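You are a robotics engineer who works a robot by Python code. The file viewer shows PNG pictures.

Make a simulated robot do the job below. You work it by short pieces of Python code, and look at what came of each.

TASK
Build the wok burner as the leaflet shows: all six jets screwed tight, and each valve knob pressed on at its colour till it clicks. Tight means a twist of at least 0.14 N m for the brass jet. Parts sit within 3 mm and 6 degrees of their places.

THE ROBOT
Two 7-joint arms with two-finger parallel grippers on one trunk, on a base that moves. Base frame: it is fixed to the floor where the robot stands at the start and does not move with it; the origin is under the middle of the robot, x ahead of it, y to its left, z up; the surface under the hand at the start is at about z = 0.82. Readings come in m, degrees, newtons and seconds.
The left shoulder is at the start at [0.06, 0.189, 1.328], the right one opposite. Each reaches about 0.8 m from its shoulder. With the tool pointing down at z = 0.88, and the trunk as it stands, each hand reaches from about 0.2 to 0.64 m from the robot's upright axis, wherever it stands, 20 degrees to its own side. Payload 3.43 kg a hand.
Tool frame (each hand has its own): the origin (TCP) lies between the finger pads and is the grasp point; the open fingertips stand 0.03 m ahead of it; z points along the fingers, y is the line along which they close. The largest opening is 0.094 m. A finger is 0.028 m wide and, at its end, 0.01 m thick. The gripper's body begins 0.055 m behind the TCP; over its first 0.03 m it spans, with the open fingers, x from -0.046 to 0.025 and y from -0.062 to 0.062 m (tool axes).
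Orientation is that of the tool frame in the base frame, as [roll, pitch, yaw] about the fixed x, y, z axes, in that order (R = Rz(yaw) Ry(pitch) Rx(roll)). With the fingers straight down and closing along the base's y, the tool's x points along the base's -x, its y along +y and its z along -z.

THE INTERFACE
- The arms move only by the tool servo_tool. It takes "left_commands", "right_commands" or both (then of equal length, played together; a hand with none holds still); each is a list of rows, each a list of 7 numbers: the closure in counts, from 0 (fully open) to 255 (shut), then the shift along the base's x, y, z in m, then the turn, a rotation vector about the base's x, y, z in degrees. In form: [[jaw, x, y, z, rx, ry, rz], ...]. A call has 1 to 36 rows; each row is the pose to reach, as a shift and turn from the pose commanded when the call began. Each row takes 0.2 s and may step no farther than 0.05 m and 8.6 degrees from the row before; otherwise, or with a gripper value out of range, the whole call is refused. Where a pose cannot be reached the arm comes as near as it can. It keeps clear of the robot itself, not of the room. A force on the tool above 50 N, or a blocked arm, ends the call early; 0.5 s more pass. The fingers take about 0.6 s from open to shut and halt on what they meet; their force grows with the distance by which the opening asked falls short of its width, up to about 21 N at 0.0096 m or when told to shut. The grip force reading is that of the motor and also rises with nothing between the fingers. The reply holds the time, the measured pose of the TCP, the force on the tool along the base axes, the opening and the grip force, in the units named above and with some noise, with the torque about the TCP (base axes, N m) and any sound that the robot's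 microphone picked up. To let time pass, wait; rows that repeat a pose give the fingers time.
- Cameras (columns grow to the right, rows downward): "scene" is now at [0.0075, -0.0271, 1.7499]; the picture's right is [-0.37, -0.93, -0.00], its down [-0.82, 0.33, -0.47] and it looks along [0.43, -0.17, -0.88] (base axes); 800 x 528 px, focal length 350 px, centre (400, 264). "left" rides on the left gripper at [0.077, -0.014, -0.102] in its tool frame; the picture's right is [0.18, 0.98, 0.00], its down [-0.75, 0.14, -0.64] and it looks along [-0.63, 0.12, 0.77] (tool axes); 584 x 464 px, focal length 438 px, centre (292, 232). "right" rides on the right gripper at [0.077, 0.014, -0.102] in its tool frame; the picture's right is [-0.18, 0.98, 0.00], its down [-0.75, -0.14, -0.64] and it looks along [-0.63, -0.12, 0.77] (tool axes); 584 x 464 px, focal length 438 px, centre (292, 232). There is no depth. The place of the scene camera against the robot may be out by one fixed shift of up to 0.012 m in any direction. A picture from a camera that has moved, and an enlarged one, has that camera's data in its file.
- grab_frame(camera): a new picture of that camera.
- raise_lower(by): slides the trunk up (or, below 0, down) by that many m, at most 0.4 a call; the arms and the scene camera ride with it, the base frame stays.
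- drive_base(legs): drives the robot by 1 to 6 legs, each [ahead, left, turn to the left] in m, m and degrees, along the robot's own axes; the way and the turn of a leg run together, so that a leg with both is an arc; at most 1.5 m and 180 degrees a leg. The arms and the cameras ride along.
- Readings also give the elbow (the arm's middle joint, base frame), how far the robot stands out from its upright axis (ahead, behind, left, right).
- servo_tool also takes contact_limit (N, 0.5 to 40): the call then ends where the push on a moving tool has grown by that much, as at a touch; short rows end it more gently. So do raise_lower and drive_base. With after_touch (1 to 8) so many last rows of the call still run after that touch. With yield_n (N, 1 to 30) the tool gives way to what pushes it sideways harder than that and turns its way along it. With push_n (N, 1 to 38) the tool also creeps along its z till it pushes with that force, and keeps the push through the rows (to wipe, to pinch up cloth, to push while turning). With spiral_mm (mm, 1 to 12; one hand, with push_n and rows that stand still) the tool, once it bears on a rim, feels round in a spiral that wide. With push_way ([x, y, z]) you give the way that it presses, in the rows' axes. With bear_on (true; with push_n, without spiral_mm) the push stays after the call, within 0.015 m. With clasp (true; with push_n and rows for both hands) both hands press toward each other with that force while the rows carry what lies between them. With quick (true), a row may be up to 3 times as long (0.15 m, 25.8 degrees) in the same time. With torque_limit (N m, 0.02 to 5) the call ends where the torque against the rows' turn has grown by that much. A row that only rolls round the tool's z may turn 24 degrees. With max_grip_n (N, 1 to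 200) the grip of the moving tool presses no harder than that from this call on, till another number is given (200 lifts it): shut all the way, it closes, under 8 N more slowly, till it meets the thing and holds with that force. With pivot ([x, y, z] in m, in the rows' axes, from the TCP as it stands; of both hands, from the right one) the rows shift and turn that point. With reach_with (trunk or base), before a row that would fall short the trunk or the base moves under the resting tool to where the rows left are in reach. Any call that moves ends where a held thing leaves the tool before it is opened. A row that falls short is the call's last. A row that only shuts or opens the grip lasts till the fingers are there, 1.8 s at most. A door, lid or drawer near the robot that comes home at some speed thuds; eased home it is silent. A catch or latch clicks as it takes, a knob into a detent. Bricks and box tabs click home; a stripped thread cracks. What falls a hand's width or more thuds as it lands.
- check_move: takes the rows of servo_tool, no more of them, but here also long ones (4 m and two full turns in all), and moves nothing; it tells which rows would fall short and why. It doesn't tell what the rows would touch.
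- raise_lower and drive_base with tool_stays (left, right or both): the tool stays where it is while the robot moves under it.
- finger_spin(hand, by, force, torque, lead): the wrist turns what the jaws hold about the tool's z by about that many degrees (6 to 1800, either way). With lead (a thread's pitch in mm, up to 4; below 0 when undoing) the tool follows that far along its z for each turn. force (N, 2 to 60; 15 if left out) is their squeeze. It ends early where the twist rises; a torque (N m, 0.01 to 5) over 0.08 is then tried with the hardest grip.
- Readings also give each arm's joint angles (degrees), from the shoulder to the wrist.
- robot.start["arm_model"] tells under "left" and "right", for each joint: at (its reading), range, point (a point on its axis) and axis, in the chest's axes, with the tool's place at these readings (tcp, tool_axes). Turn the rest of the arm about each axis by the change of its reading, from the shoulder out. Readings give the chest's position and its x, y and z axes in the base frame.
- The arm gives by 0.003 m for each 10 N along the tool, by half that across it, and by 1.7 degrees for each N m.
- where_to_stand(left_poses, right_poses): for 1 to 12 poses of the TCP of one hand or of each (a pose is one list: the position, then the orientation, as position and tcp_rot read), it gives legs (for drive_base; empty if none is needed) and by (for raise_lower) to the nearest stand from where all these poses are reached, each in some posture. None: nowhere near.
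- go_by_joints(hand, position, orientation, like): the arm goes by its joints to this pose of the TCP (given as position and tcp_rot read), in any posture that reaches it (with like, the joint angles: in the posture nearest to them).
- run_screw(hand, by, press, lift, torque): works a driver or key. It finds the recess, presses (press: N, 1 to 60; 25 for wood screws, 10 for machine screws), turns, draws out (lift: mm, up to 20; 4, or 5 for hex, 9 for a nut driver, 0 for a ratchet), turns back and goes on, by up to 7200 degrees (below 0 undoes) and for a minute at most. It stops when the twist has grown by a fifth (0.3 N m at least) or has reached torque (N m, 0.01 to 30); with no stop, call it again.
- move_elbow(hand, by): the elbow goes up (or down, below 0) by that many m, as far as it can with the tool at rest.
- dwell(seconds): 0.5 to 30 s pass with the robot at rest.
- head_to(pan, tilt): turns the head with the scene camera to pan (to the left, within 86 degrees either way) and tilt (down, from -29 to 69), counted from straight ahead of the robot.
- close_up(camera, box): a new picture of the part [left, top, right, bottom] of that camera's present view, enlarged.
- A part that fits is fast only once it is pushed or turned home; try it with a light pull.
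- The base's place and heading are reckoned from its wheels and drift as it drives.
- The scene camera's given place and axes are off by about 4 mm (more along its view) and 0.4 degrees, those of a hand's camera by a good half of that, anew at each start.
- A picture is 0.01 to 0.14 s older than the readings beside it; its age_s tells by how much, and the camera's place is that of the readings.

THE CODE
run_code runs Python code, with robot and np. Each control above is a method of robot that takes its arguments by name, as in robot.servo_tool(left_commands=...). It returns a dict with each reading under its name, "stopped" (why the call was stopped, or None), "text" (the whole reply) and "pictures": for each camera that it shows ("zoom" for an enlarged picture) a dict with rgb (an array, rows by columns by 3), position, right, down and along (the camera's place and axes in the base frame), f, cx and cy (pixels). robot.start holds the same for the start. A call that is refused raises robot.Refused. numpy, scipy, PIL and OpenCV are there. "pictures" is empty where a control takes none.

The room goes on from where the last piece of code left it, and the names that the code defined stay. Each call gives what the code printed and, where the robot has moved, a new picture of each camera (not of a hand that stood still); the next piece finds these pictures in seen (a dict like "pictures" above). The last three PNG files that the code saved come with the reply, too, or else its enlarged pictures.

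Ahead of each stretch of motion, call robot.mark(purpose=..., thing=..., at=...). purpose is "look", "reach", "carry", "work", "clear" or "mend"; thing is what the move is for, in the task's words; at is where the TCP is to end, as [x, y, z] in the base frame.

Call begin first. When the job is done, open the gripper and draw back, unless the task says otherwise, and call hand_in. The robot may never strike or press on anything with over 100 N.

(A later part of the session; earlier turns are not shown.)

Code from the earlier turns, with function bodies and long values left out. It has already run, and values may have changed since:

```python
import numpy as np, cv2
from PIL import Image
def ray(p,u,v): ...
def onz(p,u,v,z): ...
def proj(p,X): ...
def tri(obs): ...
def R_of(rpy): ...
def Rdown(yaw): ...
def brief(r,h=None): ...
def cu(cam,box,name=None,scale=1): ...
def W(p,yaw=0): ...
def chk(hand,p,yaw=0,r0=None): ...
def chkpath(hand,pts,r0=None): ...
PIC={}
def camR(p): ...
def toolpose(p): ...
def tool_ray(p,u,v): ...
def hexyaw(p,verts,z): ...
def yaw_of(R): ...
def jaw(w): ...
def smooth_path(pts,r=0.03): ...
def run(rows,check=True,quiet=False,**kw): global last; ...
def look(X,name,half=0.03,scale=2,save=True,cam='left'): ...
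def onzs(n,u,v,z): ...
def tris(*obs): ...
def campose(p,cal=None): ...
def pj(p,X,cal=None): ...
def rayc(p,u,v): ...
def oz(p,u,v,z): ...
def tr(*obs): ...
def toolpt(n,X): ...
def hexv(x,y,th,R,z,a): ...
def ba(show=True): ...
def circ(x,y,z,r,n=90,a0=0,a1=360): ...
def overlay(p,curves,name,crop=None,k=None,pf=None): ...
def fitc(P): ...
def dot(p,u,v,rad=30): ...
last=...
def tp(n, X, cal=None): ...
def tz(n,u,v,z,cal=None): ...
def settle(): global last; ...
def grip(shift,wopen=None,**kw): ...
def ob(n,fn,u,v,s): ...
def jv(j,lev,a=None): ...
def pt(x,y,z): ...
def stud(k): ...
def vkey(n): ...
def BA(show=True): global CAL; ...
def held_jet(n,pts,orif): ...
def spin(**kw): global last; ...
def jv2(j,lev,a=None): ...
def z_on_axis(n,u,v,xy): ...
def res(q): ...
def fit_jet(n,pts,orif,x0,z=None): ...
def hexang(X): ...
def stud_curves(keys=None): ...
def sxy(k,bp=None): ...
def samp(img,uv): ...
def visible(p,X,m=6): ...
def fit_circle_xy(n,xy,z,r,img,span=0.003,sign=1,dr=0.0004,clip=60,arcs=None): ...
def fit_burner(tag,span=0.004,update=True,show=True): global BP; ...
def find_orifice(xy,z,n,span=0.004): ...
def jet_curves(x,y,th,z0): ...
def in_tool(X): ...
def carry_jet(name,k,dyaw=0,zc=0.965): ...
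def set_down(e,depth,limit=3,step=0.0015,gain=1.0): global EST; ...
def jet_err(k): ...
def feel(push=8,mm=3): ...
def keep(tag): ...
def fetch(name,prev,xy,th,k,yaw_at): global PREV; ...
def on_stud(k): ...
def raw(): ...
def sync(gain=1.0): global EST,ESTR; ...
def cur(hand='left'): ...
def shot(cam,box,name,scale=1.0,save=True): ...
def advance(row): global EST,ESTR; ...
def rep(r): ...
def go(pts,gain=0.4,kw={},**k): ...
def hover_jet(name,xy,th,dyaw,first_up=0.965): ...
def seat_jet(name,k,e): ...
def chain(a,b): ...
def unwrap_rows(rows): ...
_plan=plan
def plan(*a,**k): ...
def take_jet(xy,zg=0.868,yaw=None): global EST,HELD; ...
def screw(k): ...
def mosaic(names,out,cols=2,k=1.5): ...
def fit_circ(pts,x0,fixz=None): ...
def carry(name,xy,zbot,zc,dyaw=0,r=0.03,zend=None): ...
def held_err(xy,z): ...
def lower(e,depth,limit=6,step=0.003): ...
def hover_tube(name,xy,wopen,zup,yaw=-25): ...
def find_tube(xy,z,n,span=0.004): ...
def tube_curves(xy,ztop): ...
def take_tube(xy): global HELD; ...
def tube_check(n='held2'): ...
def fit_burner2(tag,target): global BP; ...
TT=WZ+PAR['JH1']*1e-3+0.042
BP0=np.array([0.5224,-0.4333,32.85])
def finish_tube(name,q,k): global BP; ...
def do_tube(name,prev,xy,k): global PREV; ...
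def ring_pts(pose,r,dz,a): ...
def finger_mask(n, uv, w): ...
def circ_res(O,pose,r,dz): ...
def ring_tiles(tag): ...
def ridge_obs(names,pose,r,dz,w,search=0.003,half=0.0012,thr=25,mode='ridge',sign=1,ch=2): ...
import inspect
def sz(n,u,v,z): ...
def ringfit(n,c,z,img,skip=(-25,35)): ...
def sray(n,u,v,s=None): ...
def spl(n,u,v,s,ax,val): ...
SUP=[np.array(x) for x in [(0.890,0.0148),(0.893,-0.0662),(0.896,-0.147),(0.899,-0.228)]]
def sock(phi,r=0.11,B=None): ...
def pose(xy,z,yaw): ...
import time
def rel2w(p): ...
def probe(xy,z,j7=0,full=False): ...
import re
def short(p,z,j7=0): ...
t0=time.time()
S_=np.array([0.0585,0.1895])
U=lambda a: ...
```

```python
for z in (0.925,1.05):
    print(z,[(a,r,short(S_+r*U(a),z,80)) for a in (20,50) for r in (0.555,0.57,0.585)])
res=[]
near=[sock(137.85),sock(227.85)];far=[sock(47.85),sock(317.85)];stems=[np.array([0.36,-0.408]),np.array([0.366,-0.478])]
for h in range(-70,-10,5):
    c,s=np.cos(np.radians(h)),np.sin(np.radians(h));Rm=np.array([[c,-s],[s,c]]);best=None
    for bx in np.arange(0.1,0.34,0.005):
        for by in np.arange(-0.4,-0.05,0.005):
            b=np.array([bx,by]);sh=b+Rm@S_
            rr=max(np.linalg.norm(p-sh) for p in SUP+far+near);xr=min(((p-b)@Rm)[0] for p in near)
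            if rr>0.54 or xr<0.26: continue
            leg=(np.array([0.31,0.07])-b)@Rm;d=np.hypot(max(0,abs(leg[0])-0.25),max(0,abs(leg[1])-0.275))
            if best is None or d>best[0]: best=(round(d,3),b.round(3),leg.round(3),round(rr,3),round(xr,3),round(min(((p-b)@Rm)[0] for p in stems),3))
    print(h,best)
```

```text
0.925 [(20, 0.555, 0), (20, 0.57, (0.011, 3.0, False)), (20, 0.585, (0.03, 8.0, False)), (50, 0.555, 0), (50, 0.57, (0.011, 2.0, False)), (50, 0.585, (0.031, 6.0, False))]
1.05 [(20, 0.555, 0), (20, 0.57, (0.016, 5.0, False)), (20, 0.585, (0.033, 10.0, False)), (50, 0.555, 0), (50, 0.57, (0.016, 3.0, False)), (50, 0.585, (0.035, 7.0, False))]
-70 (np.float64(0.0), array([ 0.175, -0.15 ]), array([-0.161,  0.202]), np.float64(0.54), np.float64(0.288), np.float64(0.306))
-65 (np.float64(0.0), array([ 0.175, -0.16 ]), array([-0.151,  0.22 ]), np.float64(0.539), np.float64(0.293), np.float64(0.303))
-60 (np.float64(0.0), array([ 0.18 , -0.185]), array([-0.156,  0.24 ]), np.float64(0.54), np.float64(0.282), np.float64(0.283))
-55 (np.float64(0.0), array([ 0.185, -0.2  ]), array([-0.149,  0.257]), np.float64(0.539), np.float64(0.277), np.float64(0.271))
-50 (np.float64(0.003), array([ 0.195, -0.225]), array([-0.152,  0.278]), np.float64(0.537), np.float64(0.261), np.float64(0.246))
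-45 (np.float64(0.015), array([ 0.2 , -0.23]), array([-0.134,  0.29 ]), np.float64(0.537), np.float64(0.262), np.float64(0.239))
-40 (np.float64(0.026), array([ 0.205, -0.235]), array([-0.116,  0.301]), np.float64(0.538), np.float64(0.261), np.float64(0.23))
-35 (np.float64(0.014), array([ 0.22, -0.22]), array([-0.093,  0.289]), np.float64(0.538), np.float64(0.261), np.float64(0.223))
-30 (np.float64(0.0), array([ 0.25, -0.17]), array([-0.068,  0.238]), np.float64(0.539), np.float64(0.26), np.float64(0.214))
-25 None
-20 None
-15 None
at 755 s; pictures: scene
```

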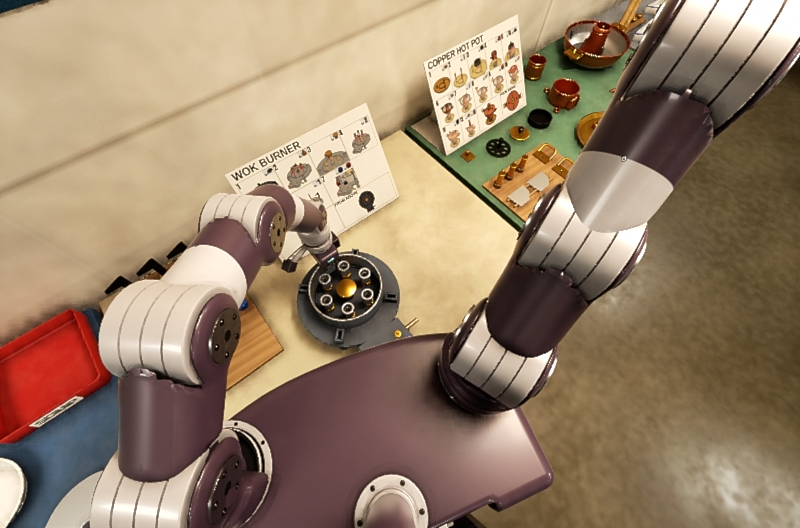

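```python
def ws(P):
    r=robot.where_to_stand(left_poses=P)
    if r.get('legs') is None: return None
    x,y,h=last['robot x, y, heading']
    for a,l,tn in r['legs']:
        x+=a*np.cos(np.radians(h))-l*np.sin(np.radians(h));y+=a*np.sin(np.radians(h))+l*np.cos(np.radians(h));h+=tn
    c,s=np.cos(np.radians(h)),np.sin(np.radians(h));leg=(np.array([0.31,0.07])-[x,y])@np.array([[c,-s],[s,c]])
    return r['legs'],r['by'],np.round([x,y,h],3),leg.round(3)
for dx in (0,-0.02,-0.04):
    P=[pose(SUP[0]+[dx,0],0.93,92),pose(SUP[3]+[dx,0],0.93,92)]+[pose(sock(phi),1.0,y) for phi,y in ((47.85,-132),(137.85,-42),(227.85,48),(317.85,-42))]
    print(dx,ws(P))
print(ws([pose((0.85,0.1),0.93,92),pose((0.4,-0.45),1.0,0)]))
print(ws([pose((0.88,0.1),0.93,92),pose((0.45,-0.4),1.0,0)]))
print(ws([pose((0.8,0.2),0.93,92),pose((0.45,-0.4),1.0,0)]))
print('left corner',spl('S0s',630,731,2,2,0.82))
p=PIC['a']
print('right corner',spl('a',217,161,1.5,2,0.82),'leg foot',spl('a',333,1,1.5,2,0.0),spl('a',345,14,1.5,2,0.0),spl('a',328,3,1.5,2,0.0))
```

```text
0 ([[0.075, 0.075, 0.0], [0.0, 0.0, -15.0]], -0.2, array([  0.251,  -0.237, -30.4  ]), array([-0.104,  0.294]))
-0.02 ([[0.075, 0.075, 0.0], [0.0, 0.0, -15.0]], -0.2, array([  0.251,  -0.237, -30.4  ]), array([-0.104,  0.294]))
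-0.04 ([[0.075, 0.075, 0.0], [0.0, 0.0, -15.0]], -0.2, array([  0.251,  -0.237, -30.4  ]), array([-0.104,  0.294]))
([[0.075, 0.075, 0.0], [0.0, 0.0, -15.0]], -0.2, array([  0.251,  -0.237, -30.4  ]), array([-0.104,  0.294]))
([[0.075, 0.075, 0.0], [0.0, 0.0, -15.0]], -0.1, array([  0.251,  -0.237, -30.4  ]), array([-0.104,  0.294]))
([[0.075, 0.075, 0.0], [0.0, 0.0, -15.0]], -0.1, array([  0.251,  -0.237, -30.4  ]), array([-0.104,  0.294]))
left corner [0.2673 0.1075 0.82  ]
right corner [ 0.3155 -0.9801  0.82  ] leg foot [ 0.3721 -1.0402  0.    ] [ 0.3985 -1.0323 -0.    ] [ 0.371  -1.0495  0.    ]
at 755 s; pictures: scene
```

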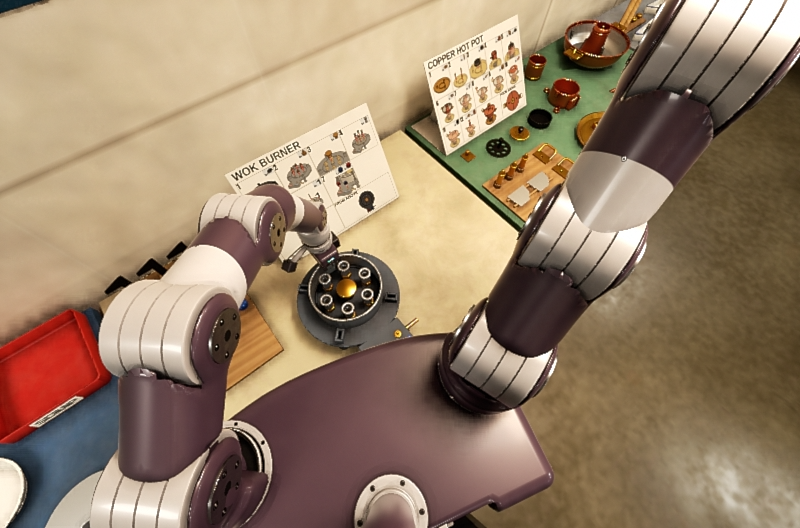

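```python
b=np.array([0.205,-0.245]);h=-43;c,s=np.cos(np.radians(h)),np.sin(np.radians(h));Rm=np.array([[c,-s],[s,c]]);sh=b+Rm@S_
def test(xy,zs,yaw):
    rel=(np.array(xy)-b)@Rm;az=np.degrees(np.arctan2(*(np.array(xy)-sh)[::-1]));j7=(yaw-az+180)%360-180
    print(np.round(xy,3),'rel',rel.round(3),'r',np.linalg.norm(xy-sh).round(3),'J7',round(j7),[(z,short(rel,z,j7)) for z in zs])
test(sock(137.85),(0.975,1.04,1.07),-42);test(sock(227.85),(0.975,1.09),48);test(sock(317.85),(0.975,1.09),-42);test(sock(47.85),(0.975,1.07),-132)
test(stems[0],(0.91,0.96,1.0),0);test(stems[0],(0.91,0.96,1.0),-90);test(stems[1],(0.91,1.0),-60)
test(SUP[0],(0.925,1.04),92);test(SUP[3],(0.925,1.04),-88)
```

```text
[ 0.441 -0.359] rel [0.251 0.077] r 0.223 J7 31 [(0.975, 0), (1.04, (0.016, 3.0, True)), (1.07, (0.017, 3.0, True))]
[ 0.449 -0.515] rel [ 0.362 -0.031] r 0.375 J7 127 [(0.975, 0), (1.09, 0)]
[ 0.604 -0.507] rel [0.471 0.08 ] r 0.426 J7 16 [(0.975, 0), (1.09, 0)]
[ 0.596 -0.352] rel [0.359 0.189] r 0.3 J7 -89 [(0.975, 0), (1.07, 0)]
[ 0.36  -0.408] rel [ 0.225 -0.014] r 0.262 J7 94 [(0.91, 0), (0.96, 0), (1.0, 0)]
[ 0.36  -0.408] rel [ 0.225 -0.014] r 0.262 J7 4 [(0.91, 0), (0.96, 0), (1.0, (0.02, 1.0, True))]
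[ 0.366 -0.478] rel [ 0.277 -0.061] r 0.332 J7 32 [(0.91, 0), (1.0, 0)]
[0.89  0.015] rel [0.324 0.657] r 0.538 J7 75 [(0.925, 0), (1.04, 0)]
[ 0.899 -0.228] rel [0.496 0.486] r 0.528 J7 -79 [(0.925, 0), (1.04, 0)]
at 755 s; pictures: scene
```

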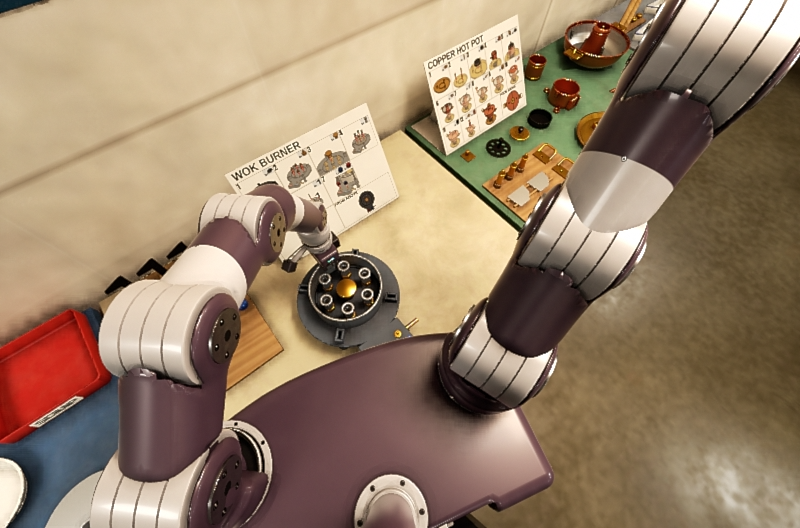

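```python
t,R=cur()
robot.mark(purpose='clear',thing='wind ring',at=[t[0],t[1],1.04])
j=jaw(0.016);print(j)
rows=[[j,0,0,0,0,0,0],[j,0,0,0,0,0,0]]+[[j,0,0,z,0,0,0] for z in (0.004,0.014,0.032,0.056,0.082,0.102,0.112)]
r=run(rows,quiet=True);advance(rows[-1]);settle();sync();rep(last)
keep('Rup');shot('scene',[295,240,400,335],'rs3',1.5)
```

```text
211.59574468085106
t 757.5 tcp [ 0.61   -0.4299  1.0383] rd [0.6107, -0.4295, 1.0401] yaw -87.4 tilt(-0.26,0.13) F [-0.41, -0.32, 0.33] T [0.0, 0.0, 0.0] w 0.0166 g 0.0 J7 -45.7 stopped: None {}
at 758 s; pictures: scene, left, rs3.png
```

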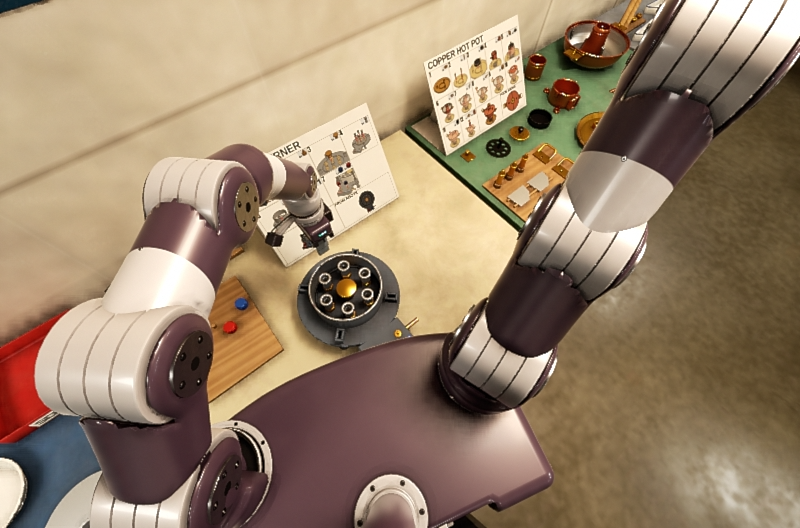

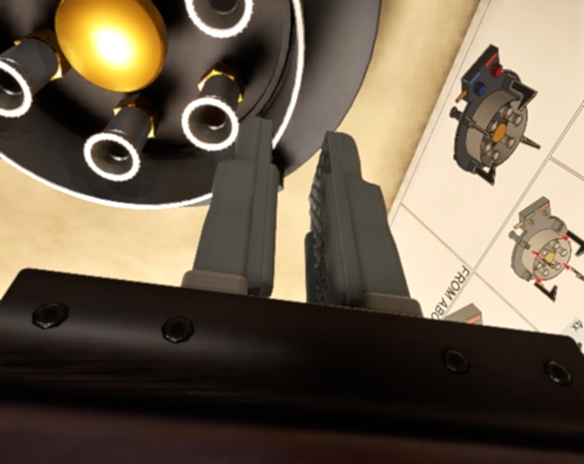

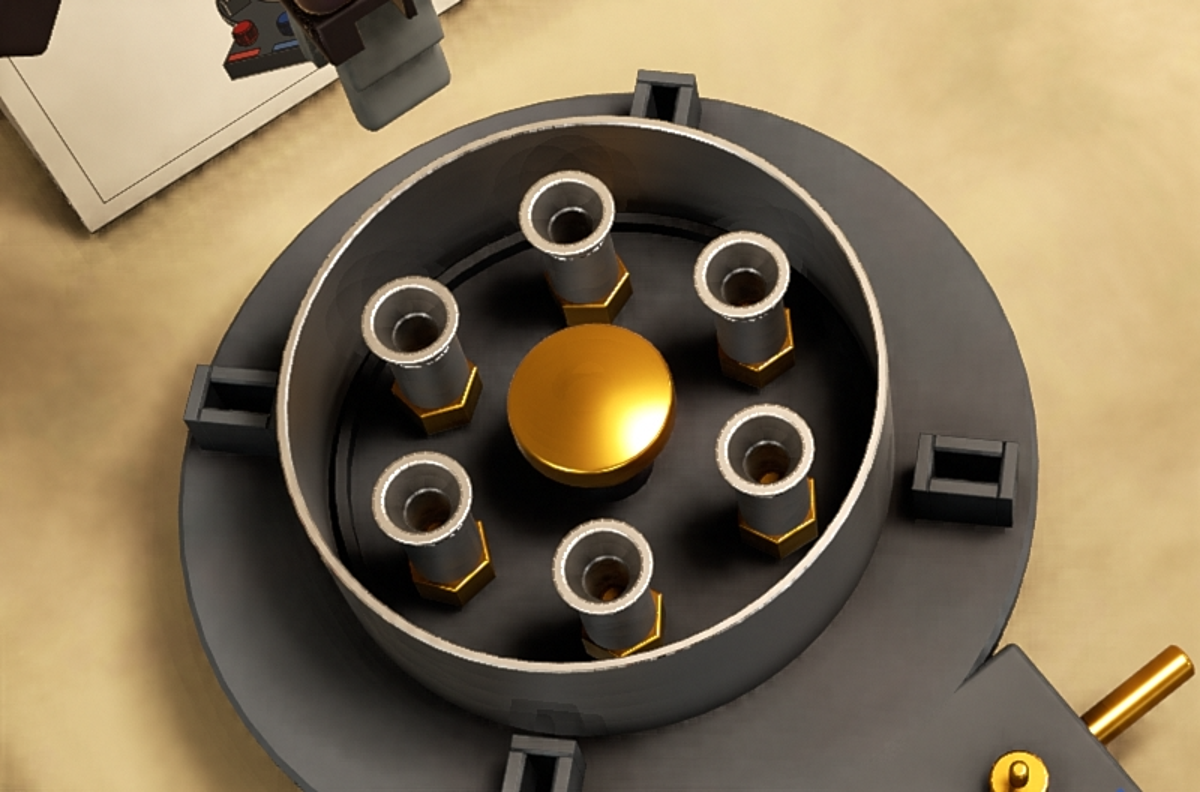

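```python
shot('left',[430,30,580,200],'lfL',1.5)
shot('scene',[365,305,425,345],'stemS',1.5)
shot('scene',[205,290,265,340],'knobS',1.5)
shot('scene',[295,240,410,360],'burS',2,save=False)
```

```text
at 758 s; pictures: lfL.png, stemS.png, knobS.png
```

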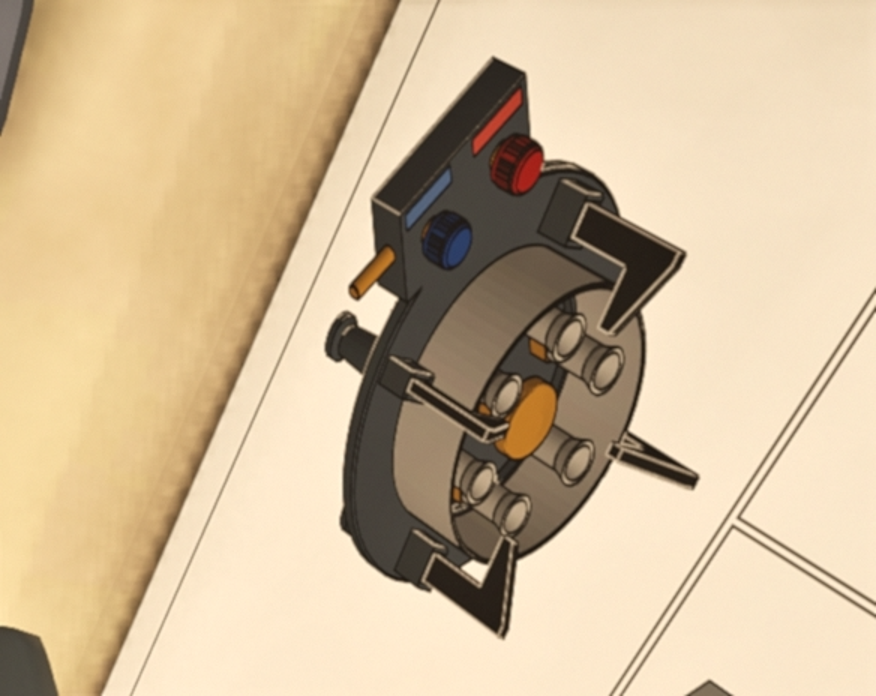

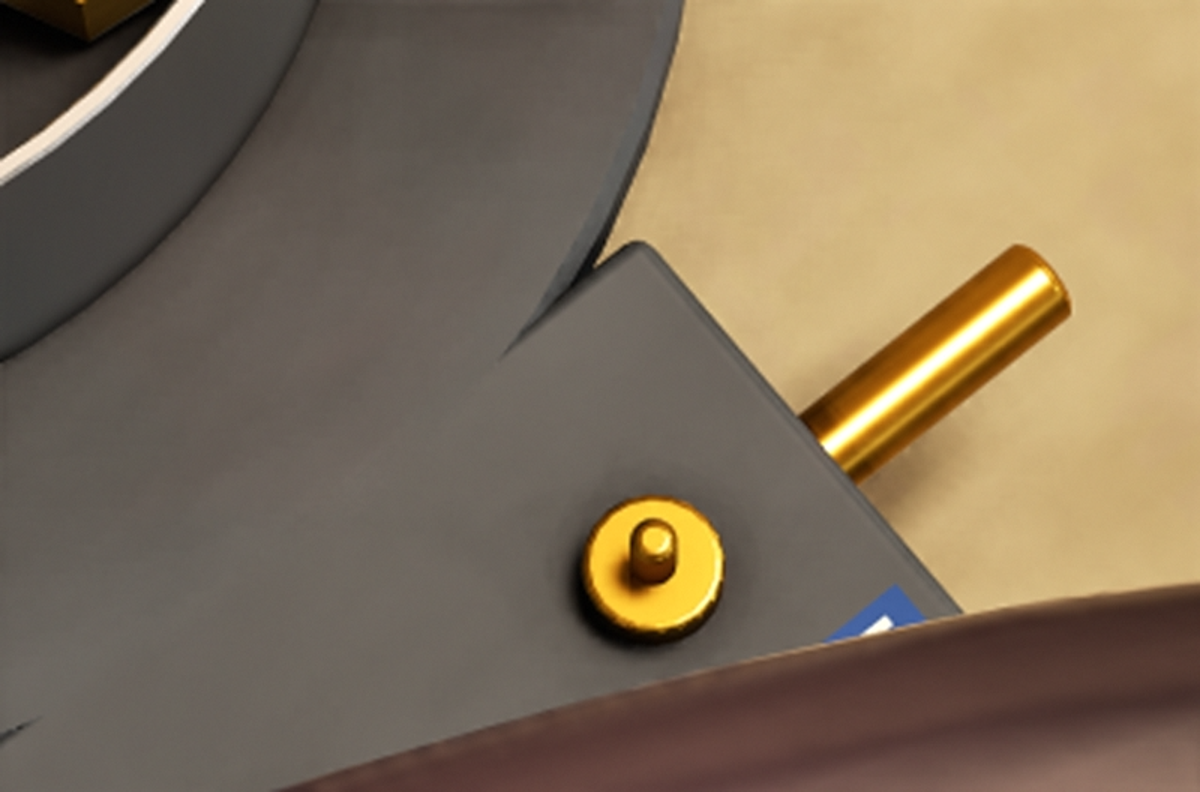

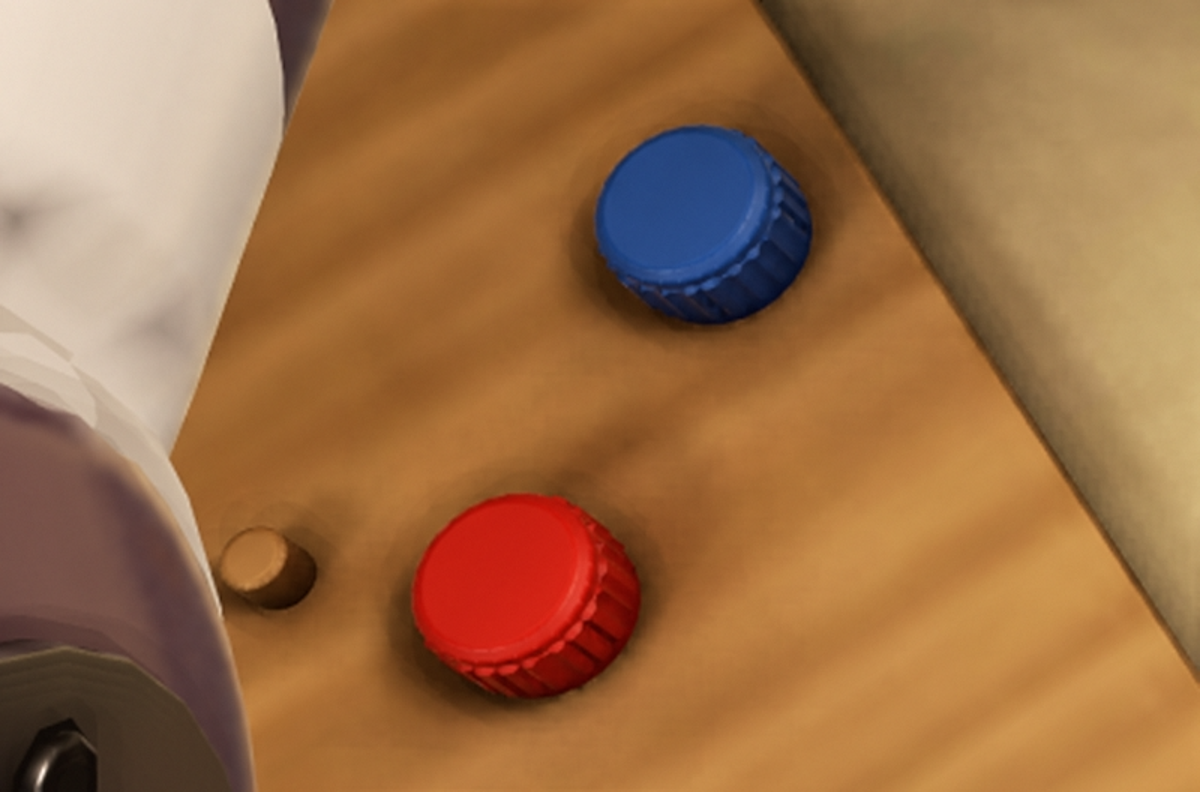

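```python
tb=np.array([sz('rs3',u,v,0.939) for u,v in [(567,216),(741,275),(765,450),(603,567),(423,499),(410,321)]]);cS=tb.mean(0);print(cS, np.degrees(np.arctan2(*(tb-cS)[:,1::-1].T))%60)
shot('scene',[378,287,408,307],'skz',1.5)
print('stem top',sz('stemS',656,540,0.897)-cS,'collar',sz('stemS',654,564,0.886)-cS,np.linalg.norm(sz('stemS',583,564,0.886)-sz('stemS',724,564,0.886)),np.linalg.norm(sz('stemS',631,545,0.897)-sz('stemS',677,545,0.897)))
print('red',sz('knobS',506,577,0.851)-cS+np.r_[BP0[:2],0.939],'blue',sz('knobS',686,203,0.851)-cS+np.r_[BP0[:2],0.939])
```

```text
[ 0.5269 -0.4244  0.939 ] [32.5087 32.1713 31.9288 32.1275 31.9795 31.5558]
stem top [-0.1613 -0.04   -0.042 ] collar [-0.1609 -0.0399 -0.053 ] 0.017619152699381906 0.005680834801879922
red [ 0.6499 -0.1406  0.851 ] blue [ 0.6928 -0.1927  0.851 ]
at 758 s; pictures: skz.png
```

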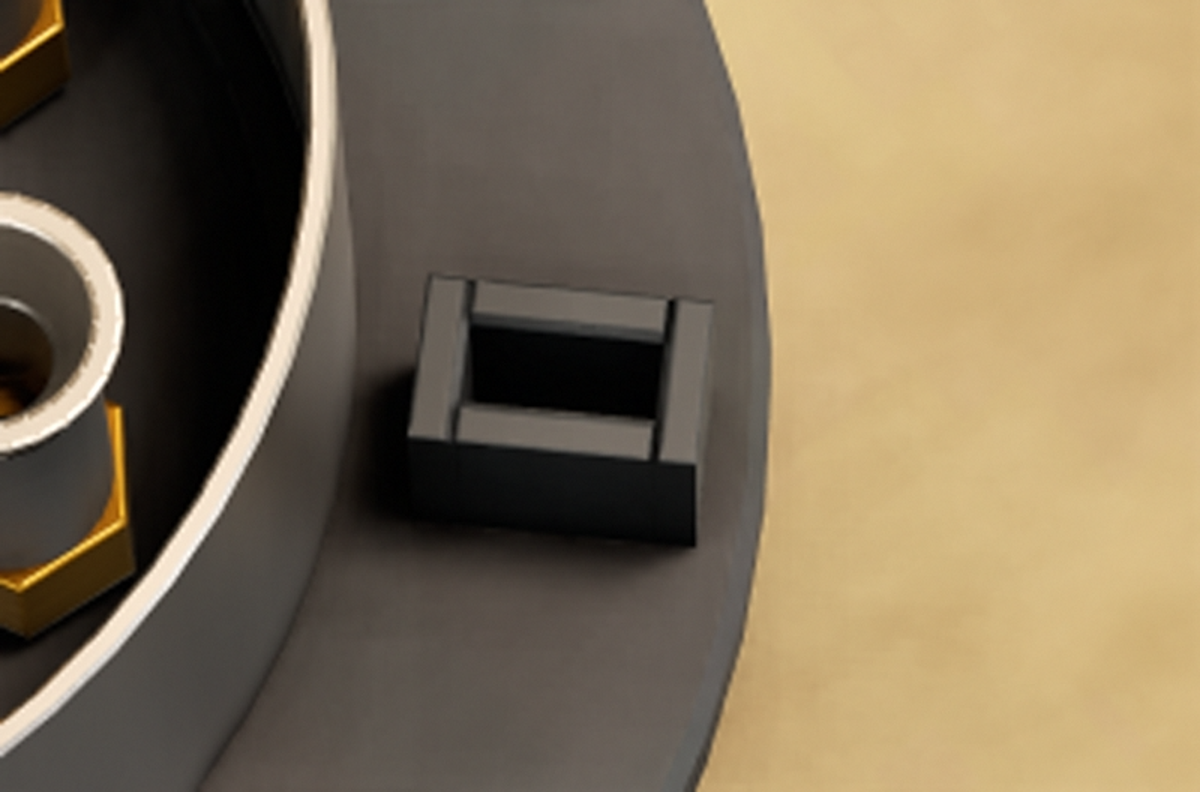

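```python
ang=np.radians(32.05+195);er=np.array([np.cos(ang),np.sin(ang),0]);et=np.array([-np.sin(ang),np.cos(ang),0])
loc=lambda X:np.round([(X-cS)@er*1e3,(X-cS)@et*1e3,X[2]*1e3],1)
b1=sz('skz',408,521,0.881);b2=sz('skz',695,547,0.881);print('base',loc(b1),loc(b2))
for z in (0.901,0.903,0.905):
    print(z,[loc(sz('skz',u,v,z)).tolist() for u,v in [(408,437),(696,463),(714,301),(430,273),(463,403),(653,421),(665,331),(475,313)]])
```

```text
base [ 97.1  -9.7 881. ] [128.3  -9.6 881. ]
0.901 [[97.6, -8.0, 901.0], [128.4, -7.9, 901.0], [128.4, 10.9, 901.0], [97.7, 11.0, 901.0], [103.0, -3.6, 901.0], [123.3, -3.6, 901.0], [123.5, 6.9, 901.0], [103.0, 6.9, 901.0]]
0.903 [[97.8, -8.8, 903.0], [128.5, -8.7, 903.0], [128.5, 10.0, 903.0], [97.9, 10.2, 903.0], [103.2, -4.4, 903.0], [123.5, -4.4, 903.0], [123.6, 6.0, 903.0], [103.2, 6.0, 903.0]]
0.905 [[98.0, -9.6, 905.0], [128.6, -9.5, 905.0], [128.6, 9.2, 905.0], [98.0, 9.3, 905.0], [103.3, -5.2, 905.0], [123.6, -5.2, 905.0], [123.7, 5.2, 905.0], [103.4, 5.2, 905.0]]
at 758 s; pictures: none, as the robot has not moved
```

```python
x,y,h=last['robot x, y, heading'];dh=-43-h;m=np.radians(h+dh/2);k=np.sinc(dh/360)
d=np.array([0.205-x,-0.245-y]);leg=[float((d[0]*np.cos(m)+d[1]*np.sin(m))/k),float((-d[0]*np.sin(m)+d[1]*np.cos(m))/k),float(dh)];print(leg)
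robot.mark(purpose='reach',thing='pan support',at=[0.899,-0.218,0.928])
r=robot.drive_base(legs=[leg],tool_stays='left');print(r['text'])
settle();sync();rep(last)
```

```text
[0.018997535719725532, 0.061629118539305146, -27.6]
time_s: 762.0
left_position: [0.6103, -0.4313, 1.0389]
left_tcp_rot: [-179.5, -0.1, 92.0]
left_ft_force: [-0.1, -0.2, -0.2]
left_wrist_torque: [0.0, 0.0, -0.03]
left_grip_width: 0.0166
left_gripper_force: 0.1
left_joint angles: [-7.7, 20.6, 51.7, 82.4, 0.7, 25.5, -37.7]
left_elbow: [0.516, -0.316, 1.4723]
right_position: [0.0762, -0.7509, 1.1397]
right_tcp_rot: [179.9, 0.0, 136.9]
right_ft_force: [0.1, 0.6, -1.2]
right_wrist_torque: [0.01, -0.01, 0.0]
right_grip_width: 0.0939
right_gripper_force: 0.1
right_joint angles: [55.0, 34.4, -12.2, 132.4, 0.0, 25.4, -55.0]
right_elbow: [0.0983, -0.6039, 1.5759]
trunk travel left (down, up): [-0.883, 0.107]
robot x, y, heading: [0.2033, -0.244, -43.2]
stands out: [0.474, 0.251, 0.261, 0.521]
chest position: [0.2096, -0.2459, 1.31]
chest axes: [[0.7295, -0.6839, -0.0017], [0.6839, 0.7295, 0.0009], [0.0007, -0.0018, 1.0]]
head pan, tilt: [-21.8, 62.1]
t 762.5 tcp [ 0.6094 -0.4322  1.0397] rd [0.61, -0.4312, 1.0391] yaw -88.0 tilt(-0.42,0.04) F [-0.32, 0.18, -0.04] T [-0.03, 0.01, -0.02] w 0.0166 g 0.0 J7 -37.7 stopped: None {}
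at 762 s; pictures: scene, right, left
```

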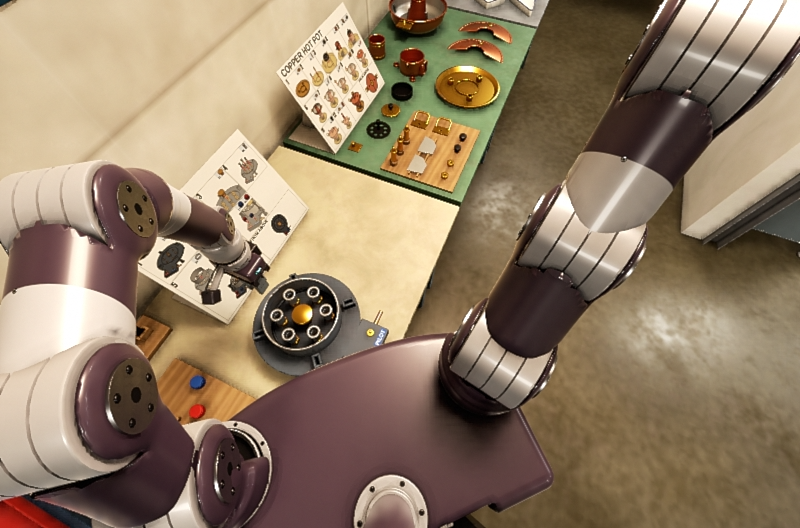

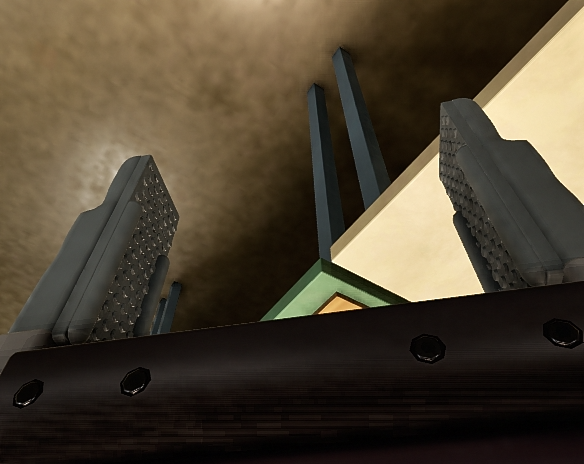

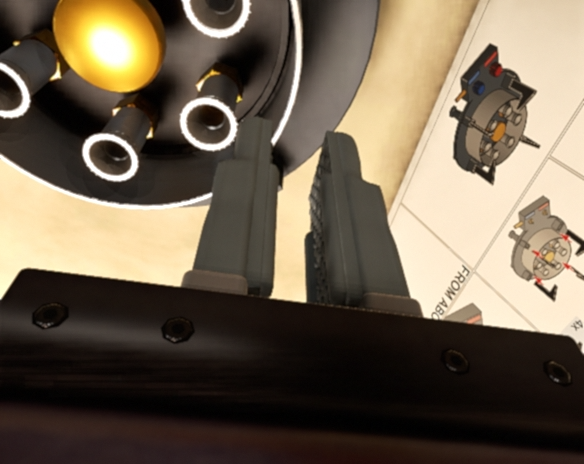

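```python
BP=BP0.copy();M=[]
p=robot.grab_frame(camera='left')['pictures']['left']
for k in ['s0','s1','s2','s5']:
    xy,sc=find_tube(sxy(k),TT,'Dr'+k,0.005);print(k,np.round((xy-sxy(k))*1e3,2),round(sc,2))
shot('scene',[245,265,395,380],'burS2',2,save=False)
robot.mark(purpose='reach',thing='pan support',at=[0.899,-0.228,0.928])
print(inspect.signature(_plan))
go([(0.66,-0.225,1.04),(0.899,-0.228,1.03),(0.899,-0.228,0.985)],yaw=-87.8,w=0.032,r=0.05)
keep('P1');shot('left',[0,0,584,464],'a',2)
```

```text
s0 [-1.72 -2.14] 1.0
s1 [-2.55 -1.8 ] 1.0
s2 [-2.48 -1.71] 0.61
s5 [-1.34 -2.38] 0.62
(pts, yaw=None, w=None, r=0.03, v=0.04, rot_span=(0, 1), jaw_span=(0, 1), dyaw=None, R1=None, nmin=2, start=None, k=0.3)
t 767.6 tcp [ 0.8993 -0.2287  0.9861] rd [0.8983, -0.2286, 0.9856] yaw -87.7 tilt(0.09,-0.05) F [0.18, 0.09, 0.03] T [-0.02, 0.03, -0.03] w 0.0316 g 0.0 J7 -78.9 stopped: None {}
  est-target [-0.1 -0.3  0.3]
at 768 s; pictures: scene, left, a.png
```

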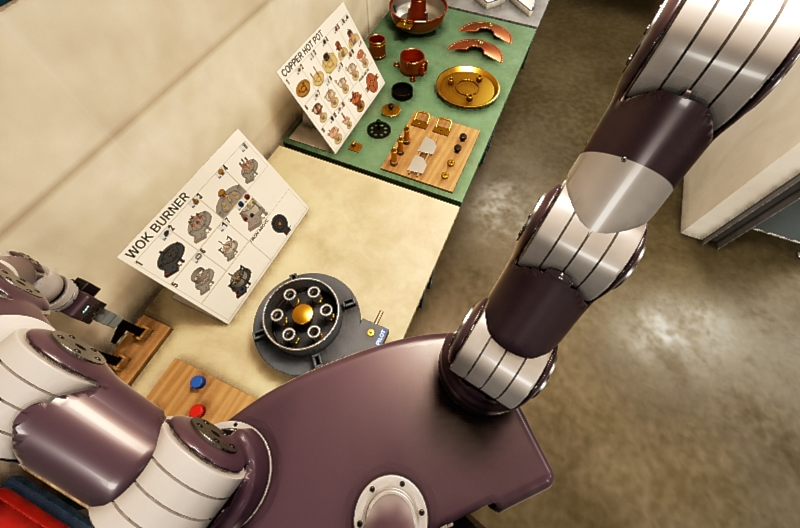

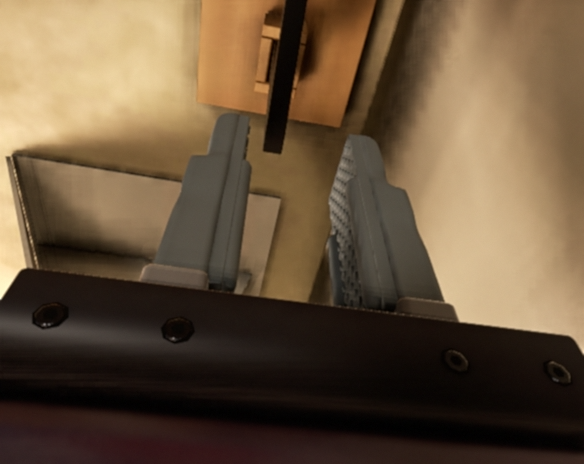

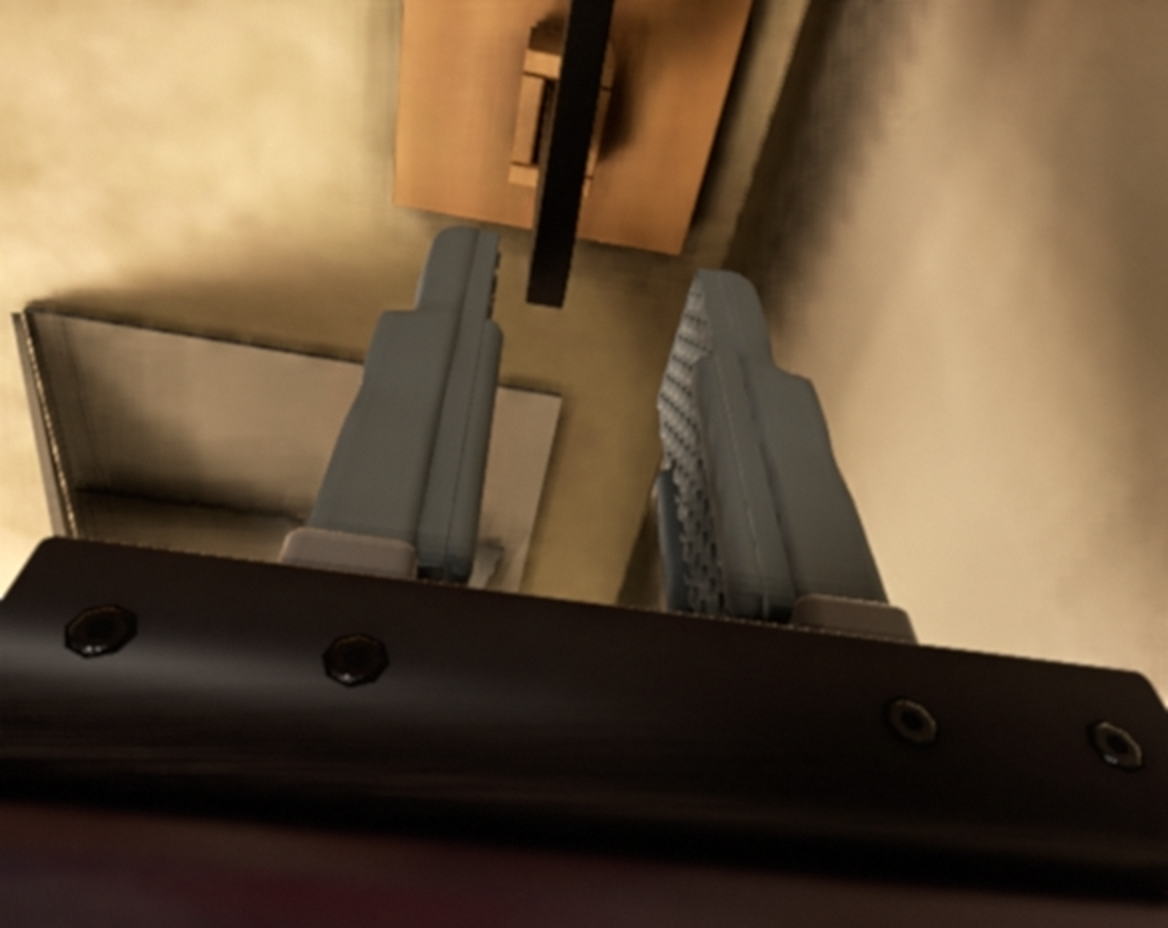

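```python
shot('left',[220,0,340,170],'P1z',2)
shot('scene',[70,290,180,380],'P1s',2)
for nm,(u,v,z) in dict(topL=(527,302,0.933),topR=(563,307,0.933),pk1=(509,181,0.852),pk2=(590,194,0.852),pk3=(525,50,0.852),rackL=(394,205,0.832),rackR=(681,255,0.832),rackL2=(404,0,0.832),wall=(700,330,0.82)).items(): print(nm,oz('a',u,v,z))
```

```text
topL [ 0.8895 -0.2392  0.933 ]
topR [ 0.8968 -0.2387  0.933 ]
pk1 [ 0.8821 -0.2491  0.852 ]
pk2 [ 0.9049 -0.2477  0.852 ]
pk3 [ 0.8802 -0.2145  0.852 ]
rackL [ 0.849  -0.2728  0.832 ]
rackR [ 0.9399 -0.269   0.832 ]
rackL2 [ 0.8466 -0.2149  0.832 ]
wall [ 0.9577 -0.3009  0.82  ]
at 768 s; pictures: P1z.png, P1s.png
```

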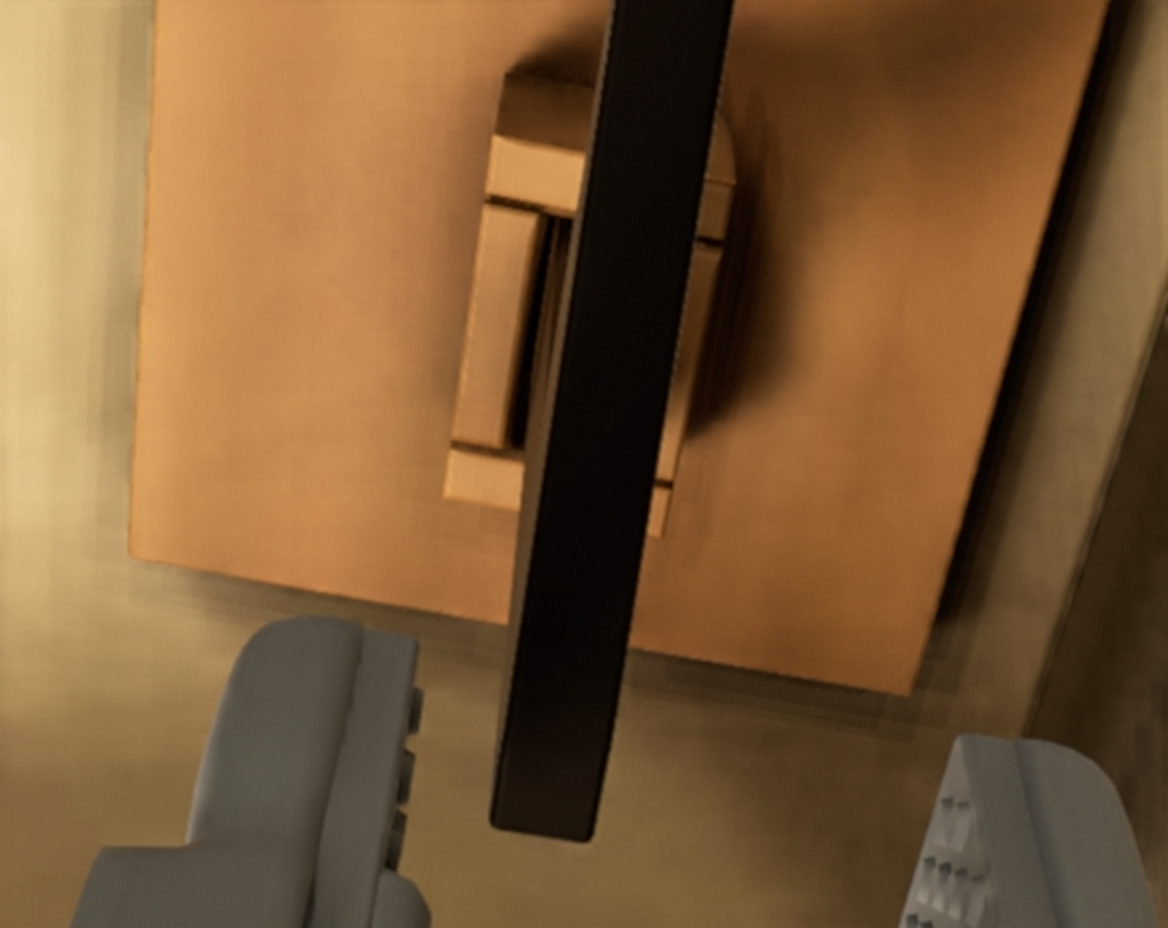

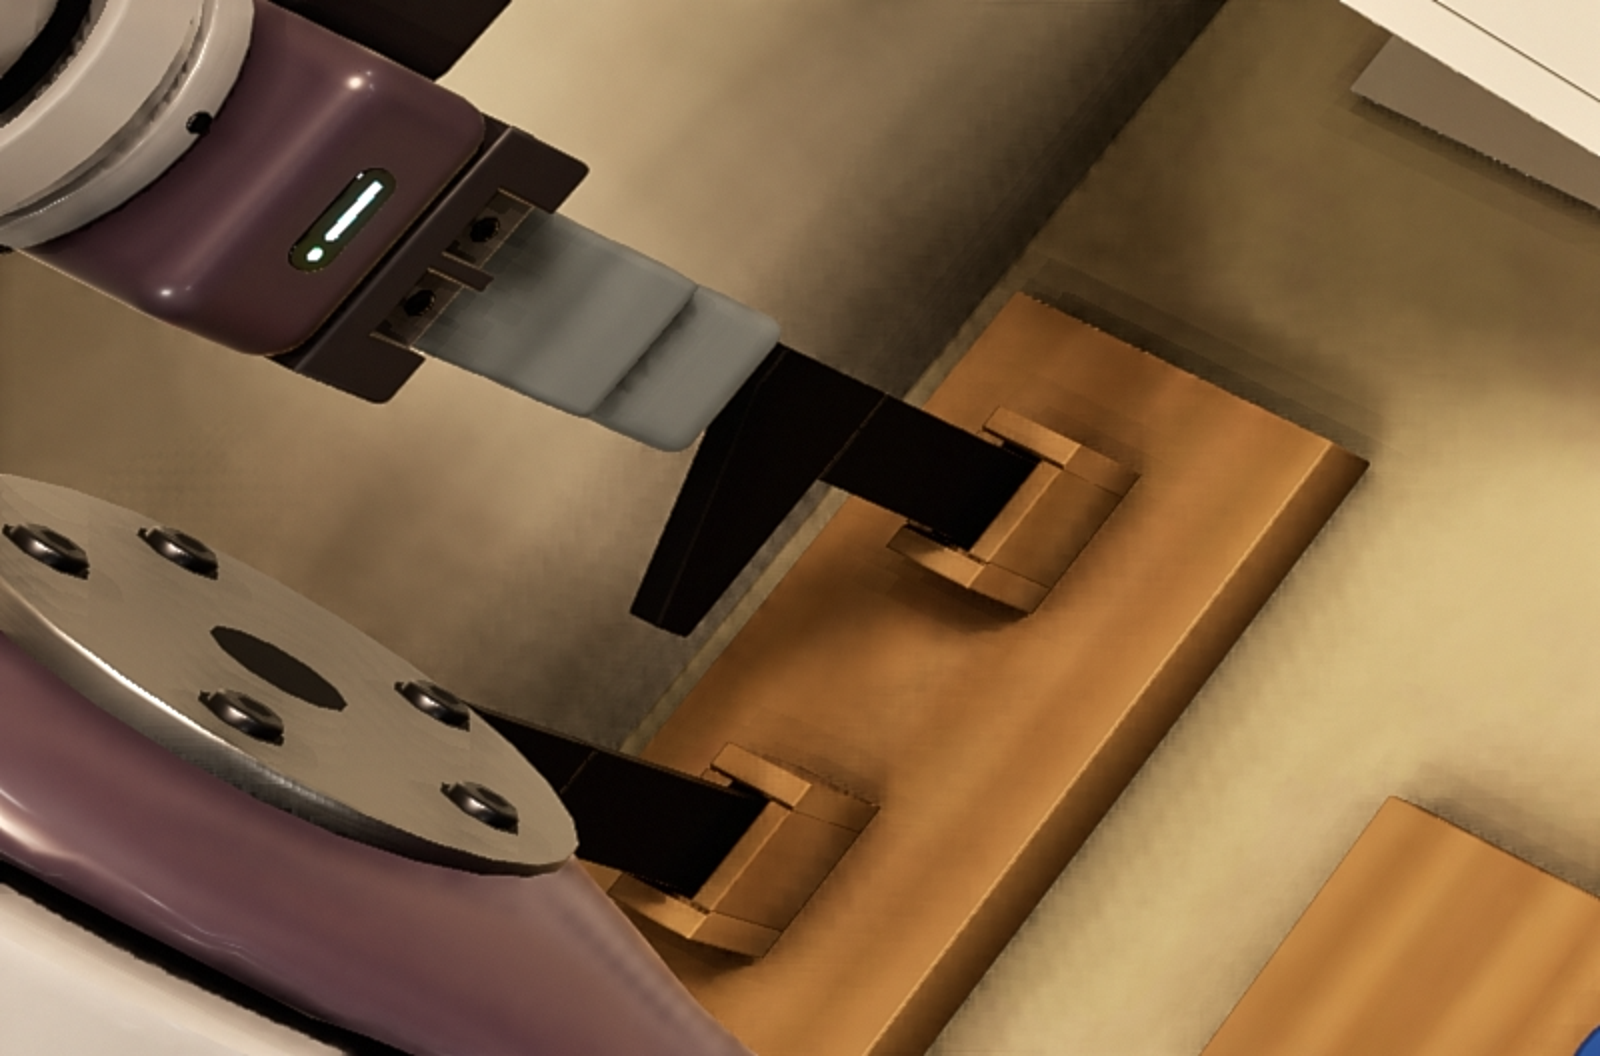

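```python
n='P1z'
for z in (0.851,0.852,0.853):
    Pk=np.array([oz(n,u,v,z) for u,v in [(444,496),(663,536),(735,183),(493,134)]]);print(z,Pk.mean(0),Pk[3],np.linalg.norm(Pk[1]-Pk[0]),np.linalg.norm(Pk[3]-Pk[0]),np.degrees(np.arctan2(*(Pk[3]+Pk[2]-Pk[0]-Pk[1])[1::-1])))
print('base corner',oz(n,505,72,0.832))
for z in (0.931,0.933,0.935): a_,b_=oz(n,491,826,z),oz(n,593,842,z);print(z,(a_+b_)/2,np.linalg.norm(a_-b_))
# scene: local frame from the pocket's near face
n='P1s';A=sz(n,1141,474,0.832);B=sz(n,1033,614,0.832);ey=(B-A)/np.linalg.norm(B-A);ex=np.array([ey[1],-ey[0],0]);print(A,B,np.linalg.norm(B-A),np.degrees(np.arctan2(ey[1],ey[0])))
def onpl(u,v,dx):
    o,d=sray(n,u,v);X=o+d*((A+ex*dx-o)@ex)/(d@ex);return np.round([(X-(A+B)/2)@ey*1e3,X[2]*1e3],1)
print('pocket top',onpl(1082,444,0),onpl(971,587,0))
for nm,(u,v) in dict(top_out=(779,344),back_mid=(886,397),leg_out=(1036,470),leg_in=(970,549),crook=(821,480),tip_bot=(686,637),tip_top=(661,626)).items(): print(nm,onpl(u,v,0.0075))
```

```text
0.851 [ 0.8928 -0.2317  0.851 ] [ 0.8806 -0.2145  0.851 ] 0.02284118858176838 0.035250900407010594 92.20491233186924
0.852 [ 0.8927 -0.2313  0.852 ] [ 0.8806 -0.2142  0.852 ] 0.022745309192487677 0.03510292935066563 92.20491233186905
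0.853 [ 0.8927 -0.231   0.853 ] [ 0.8806 -0.214   0.853 ] 0.02264942980320698 0.03495495829432066 92.20491233186924
base corner [ 0.8807 -0.2137  0.832 ]
0.931 [ 0.8933 -0.2403  0.931 ] 0.007734405905630099
0.933 [ 0.8932 -0.2392  0.933 ] 0.0076366433242765
0.935 [ 0.893  -0.2381  0.935 ] 0.007538880742923014
[ 0.901  -0.2442  0.832 ] [ 0.8997 -0.2096  0.832 ] 0.03461705447261852 92.1248349024324
pocket top [-17.6 853.3] [ 17.1 853.1]
top_out [-10.  932.7]
back_mid [ -9.5 900. ]
leg_out [ -9.  850.5]
leg_in [ 10.6 851.5]
crook [  9.8 899.6]
tip_bot [ 46.1 901.3]
tip_top [ 45.8 908.7]
at 768 s; pictures: none, as the robot has not moved
```

```python
G=np.array([0.8928,-0.2305,0.928])
robot.mark(purpose='reach',thing='pan support',at=G.tolist())
go([(G[0],G[1],0.962),G],yaw=-87.8,w=0.024,r=0.015,jaw_span=(0.4,1))
shot('left',[0,0,584,464],'a',2);shot('scene',[85,295,175,370],'P1s2',1.5)
```

```text
t 769.0 tcp [ 0.893  -0.2297  0.9278] rd [0.8935, -0.2299, 0.9277] yaw -87.6 tilt(-0.01,0.01) F [0.07, -0.06, 0.18] T [-0.03, 0.0, 0.03] w 0.0237 g 0.1 J7 -78.6 stopped: None {}
  est-target [ 0.2  0.3 -0.1]
at 769 s; pictures: scene, left, a.png, P1s2.png
```

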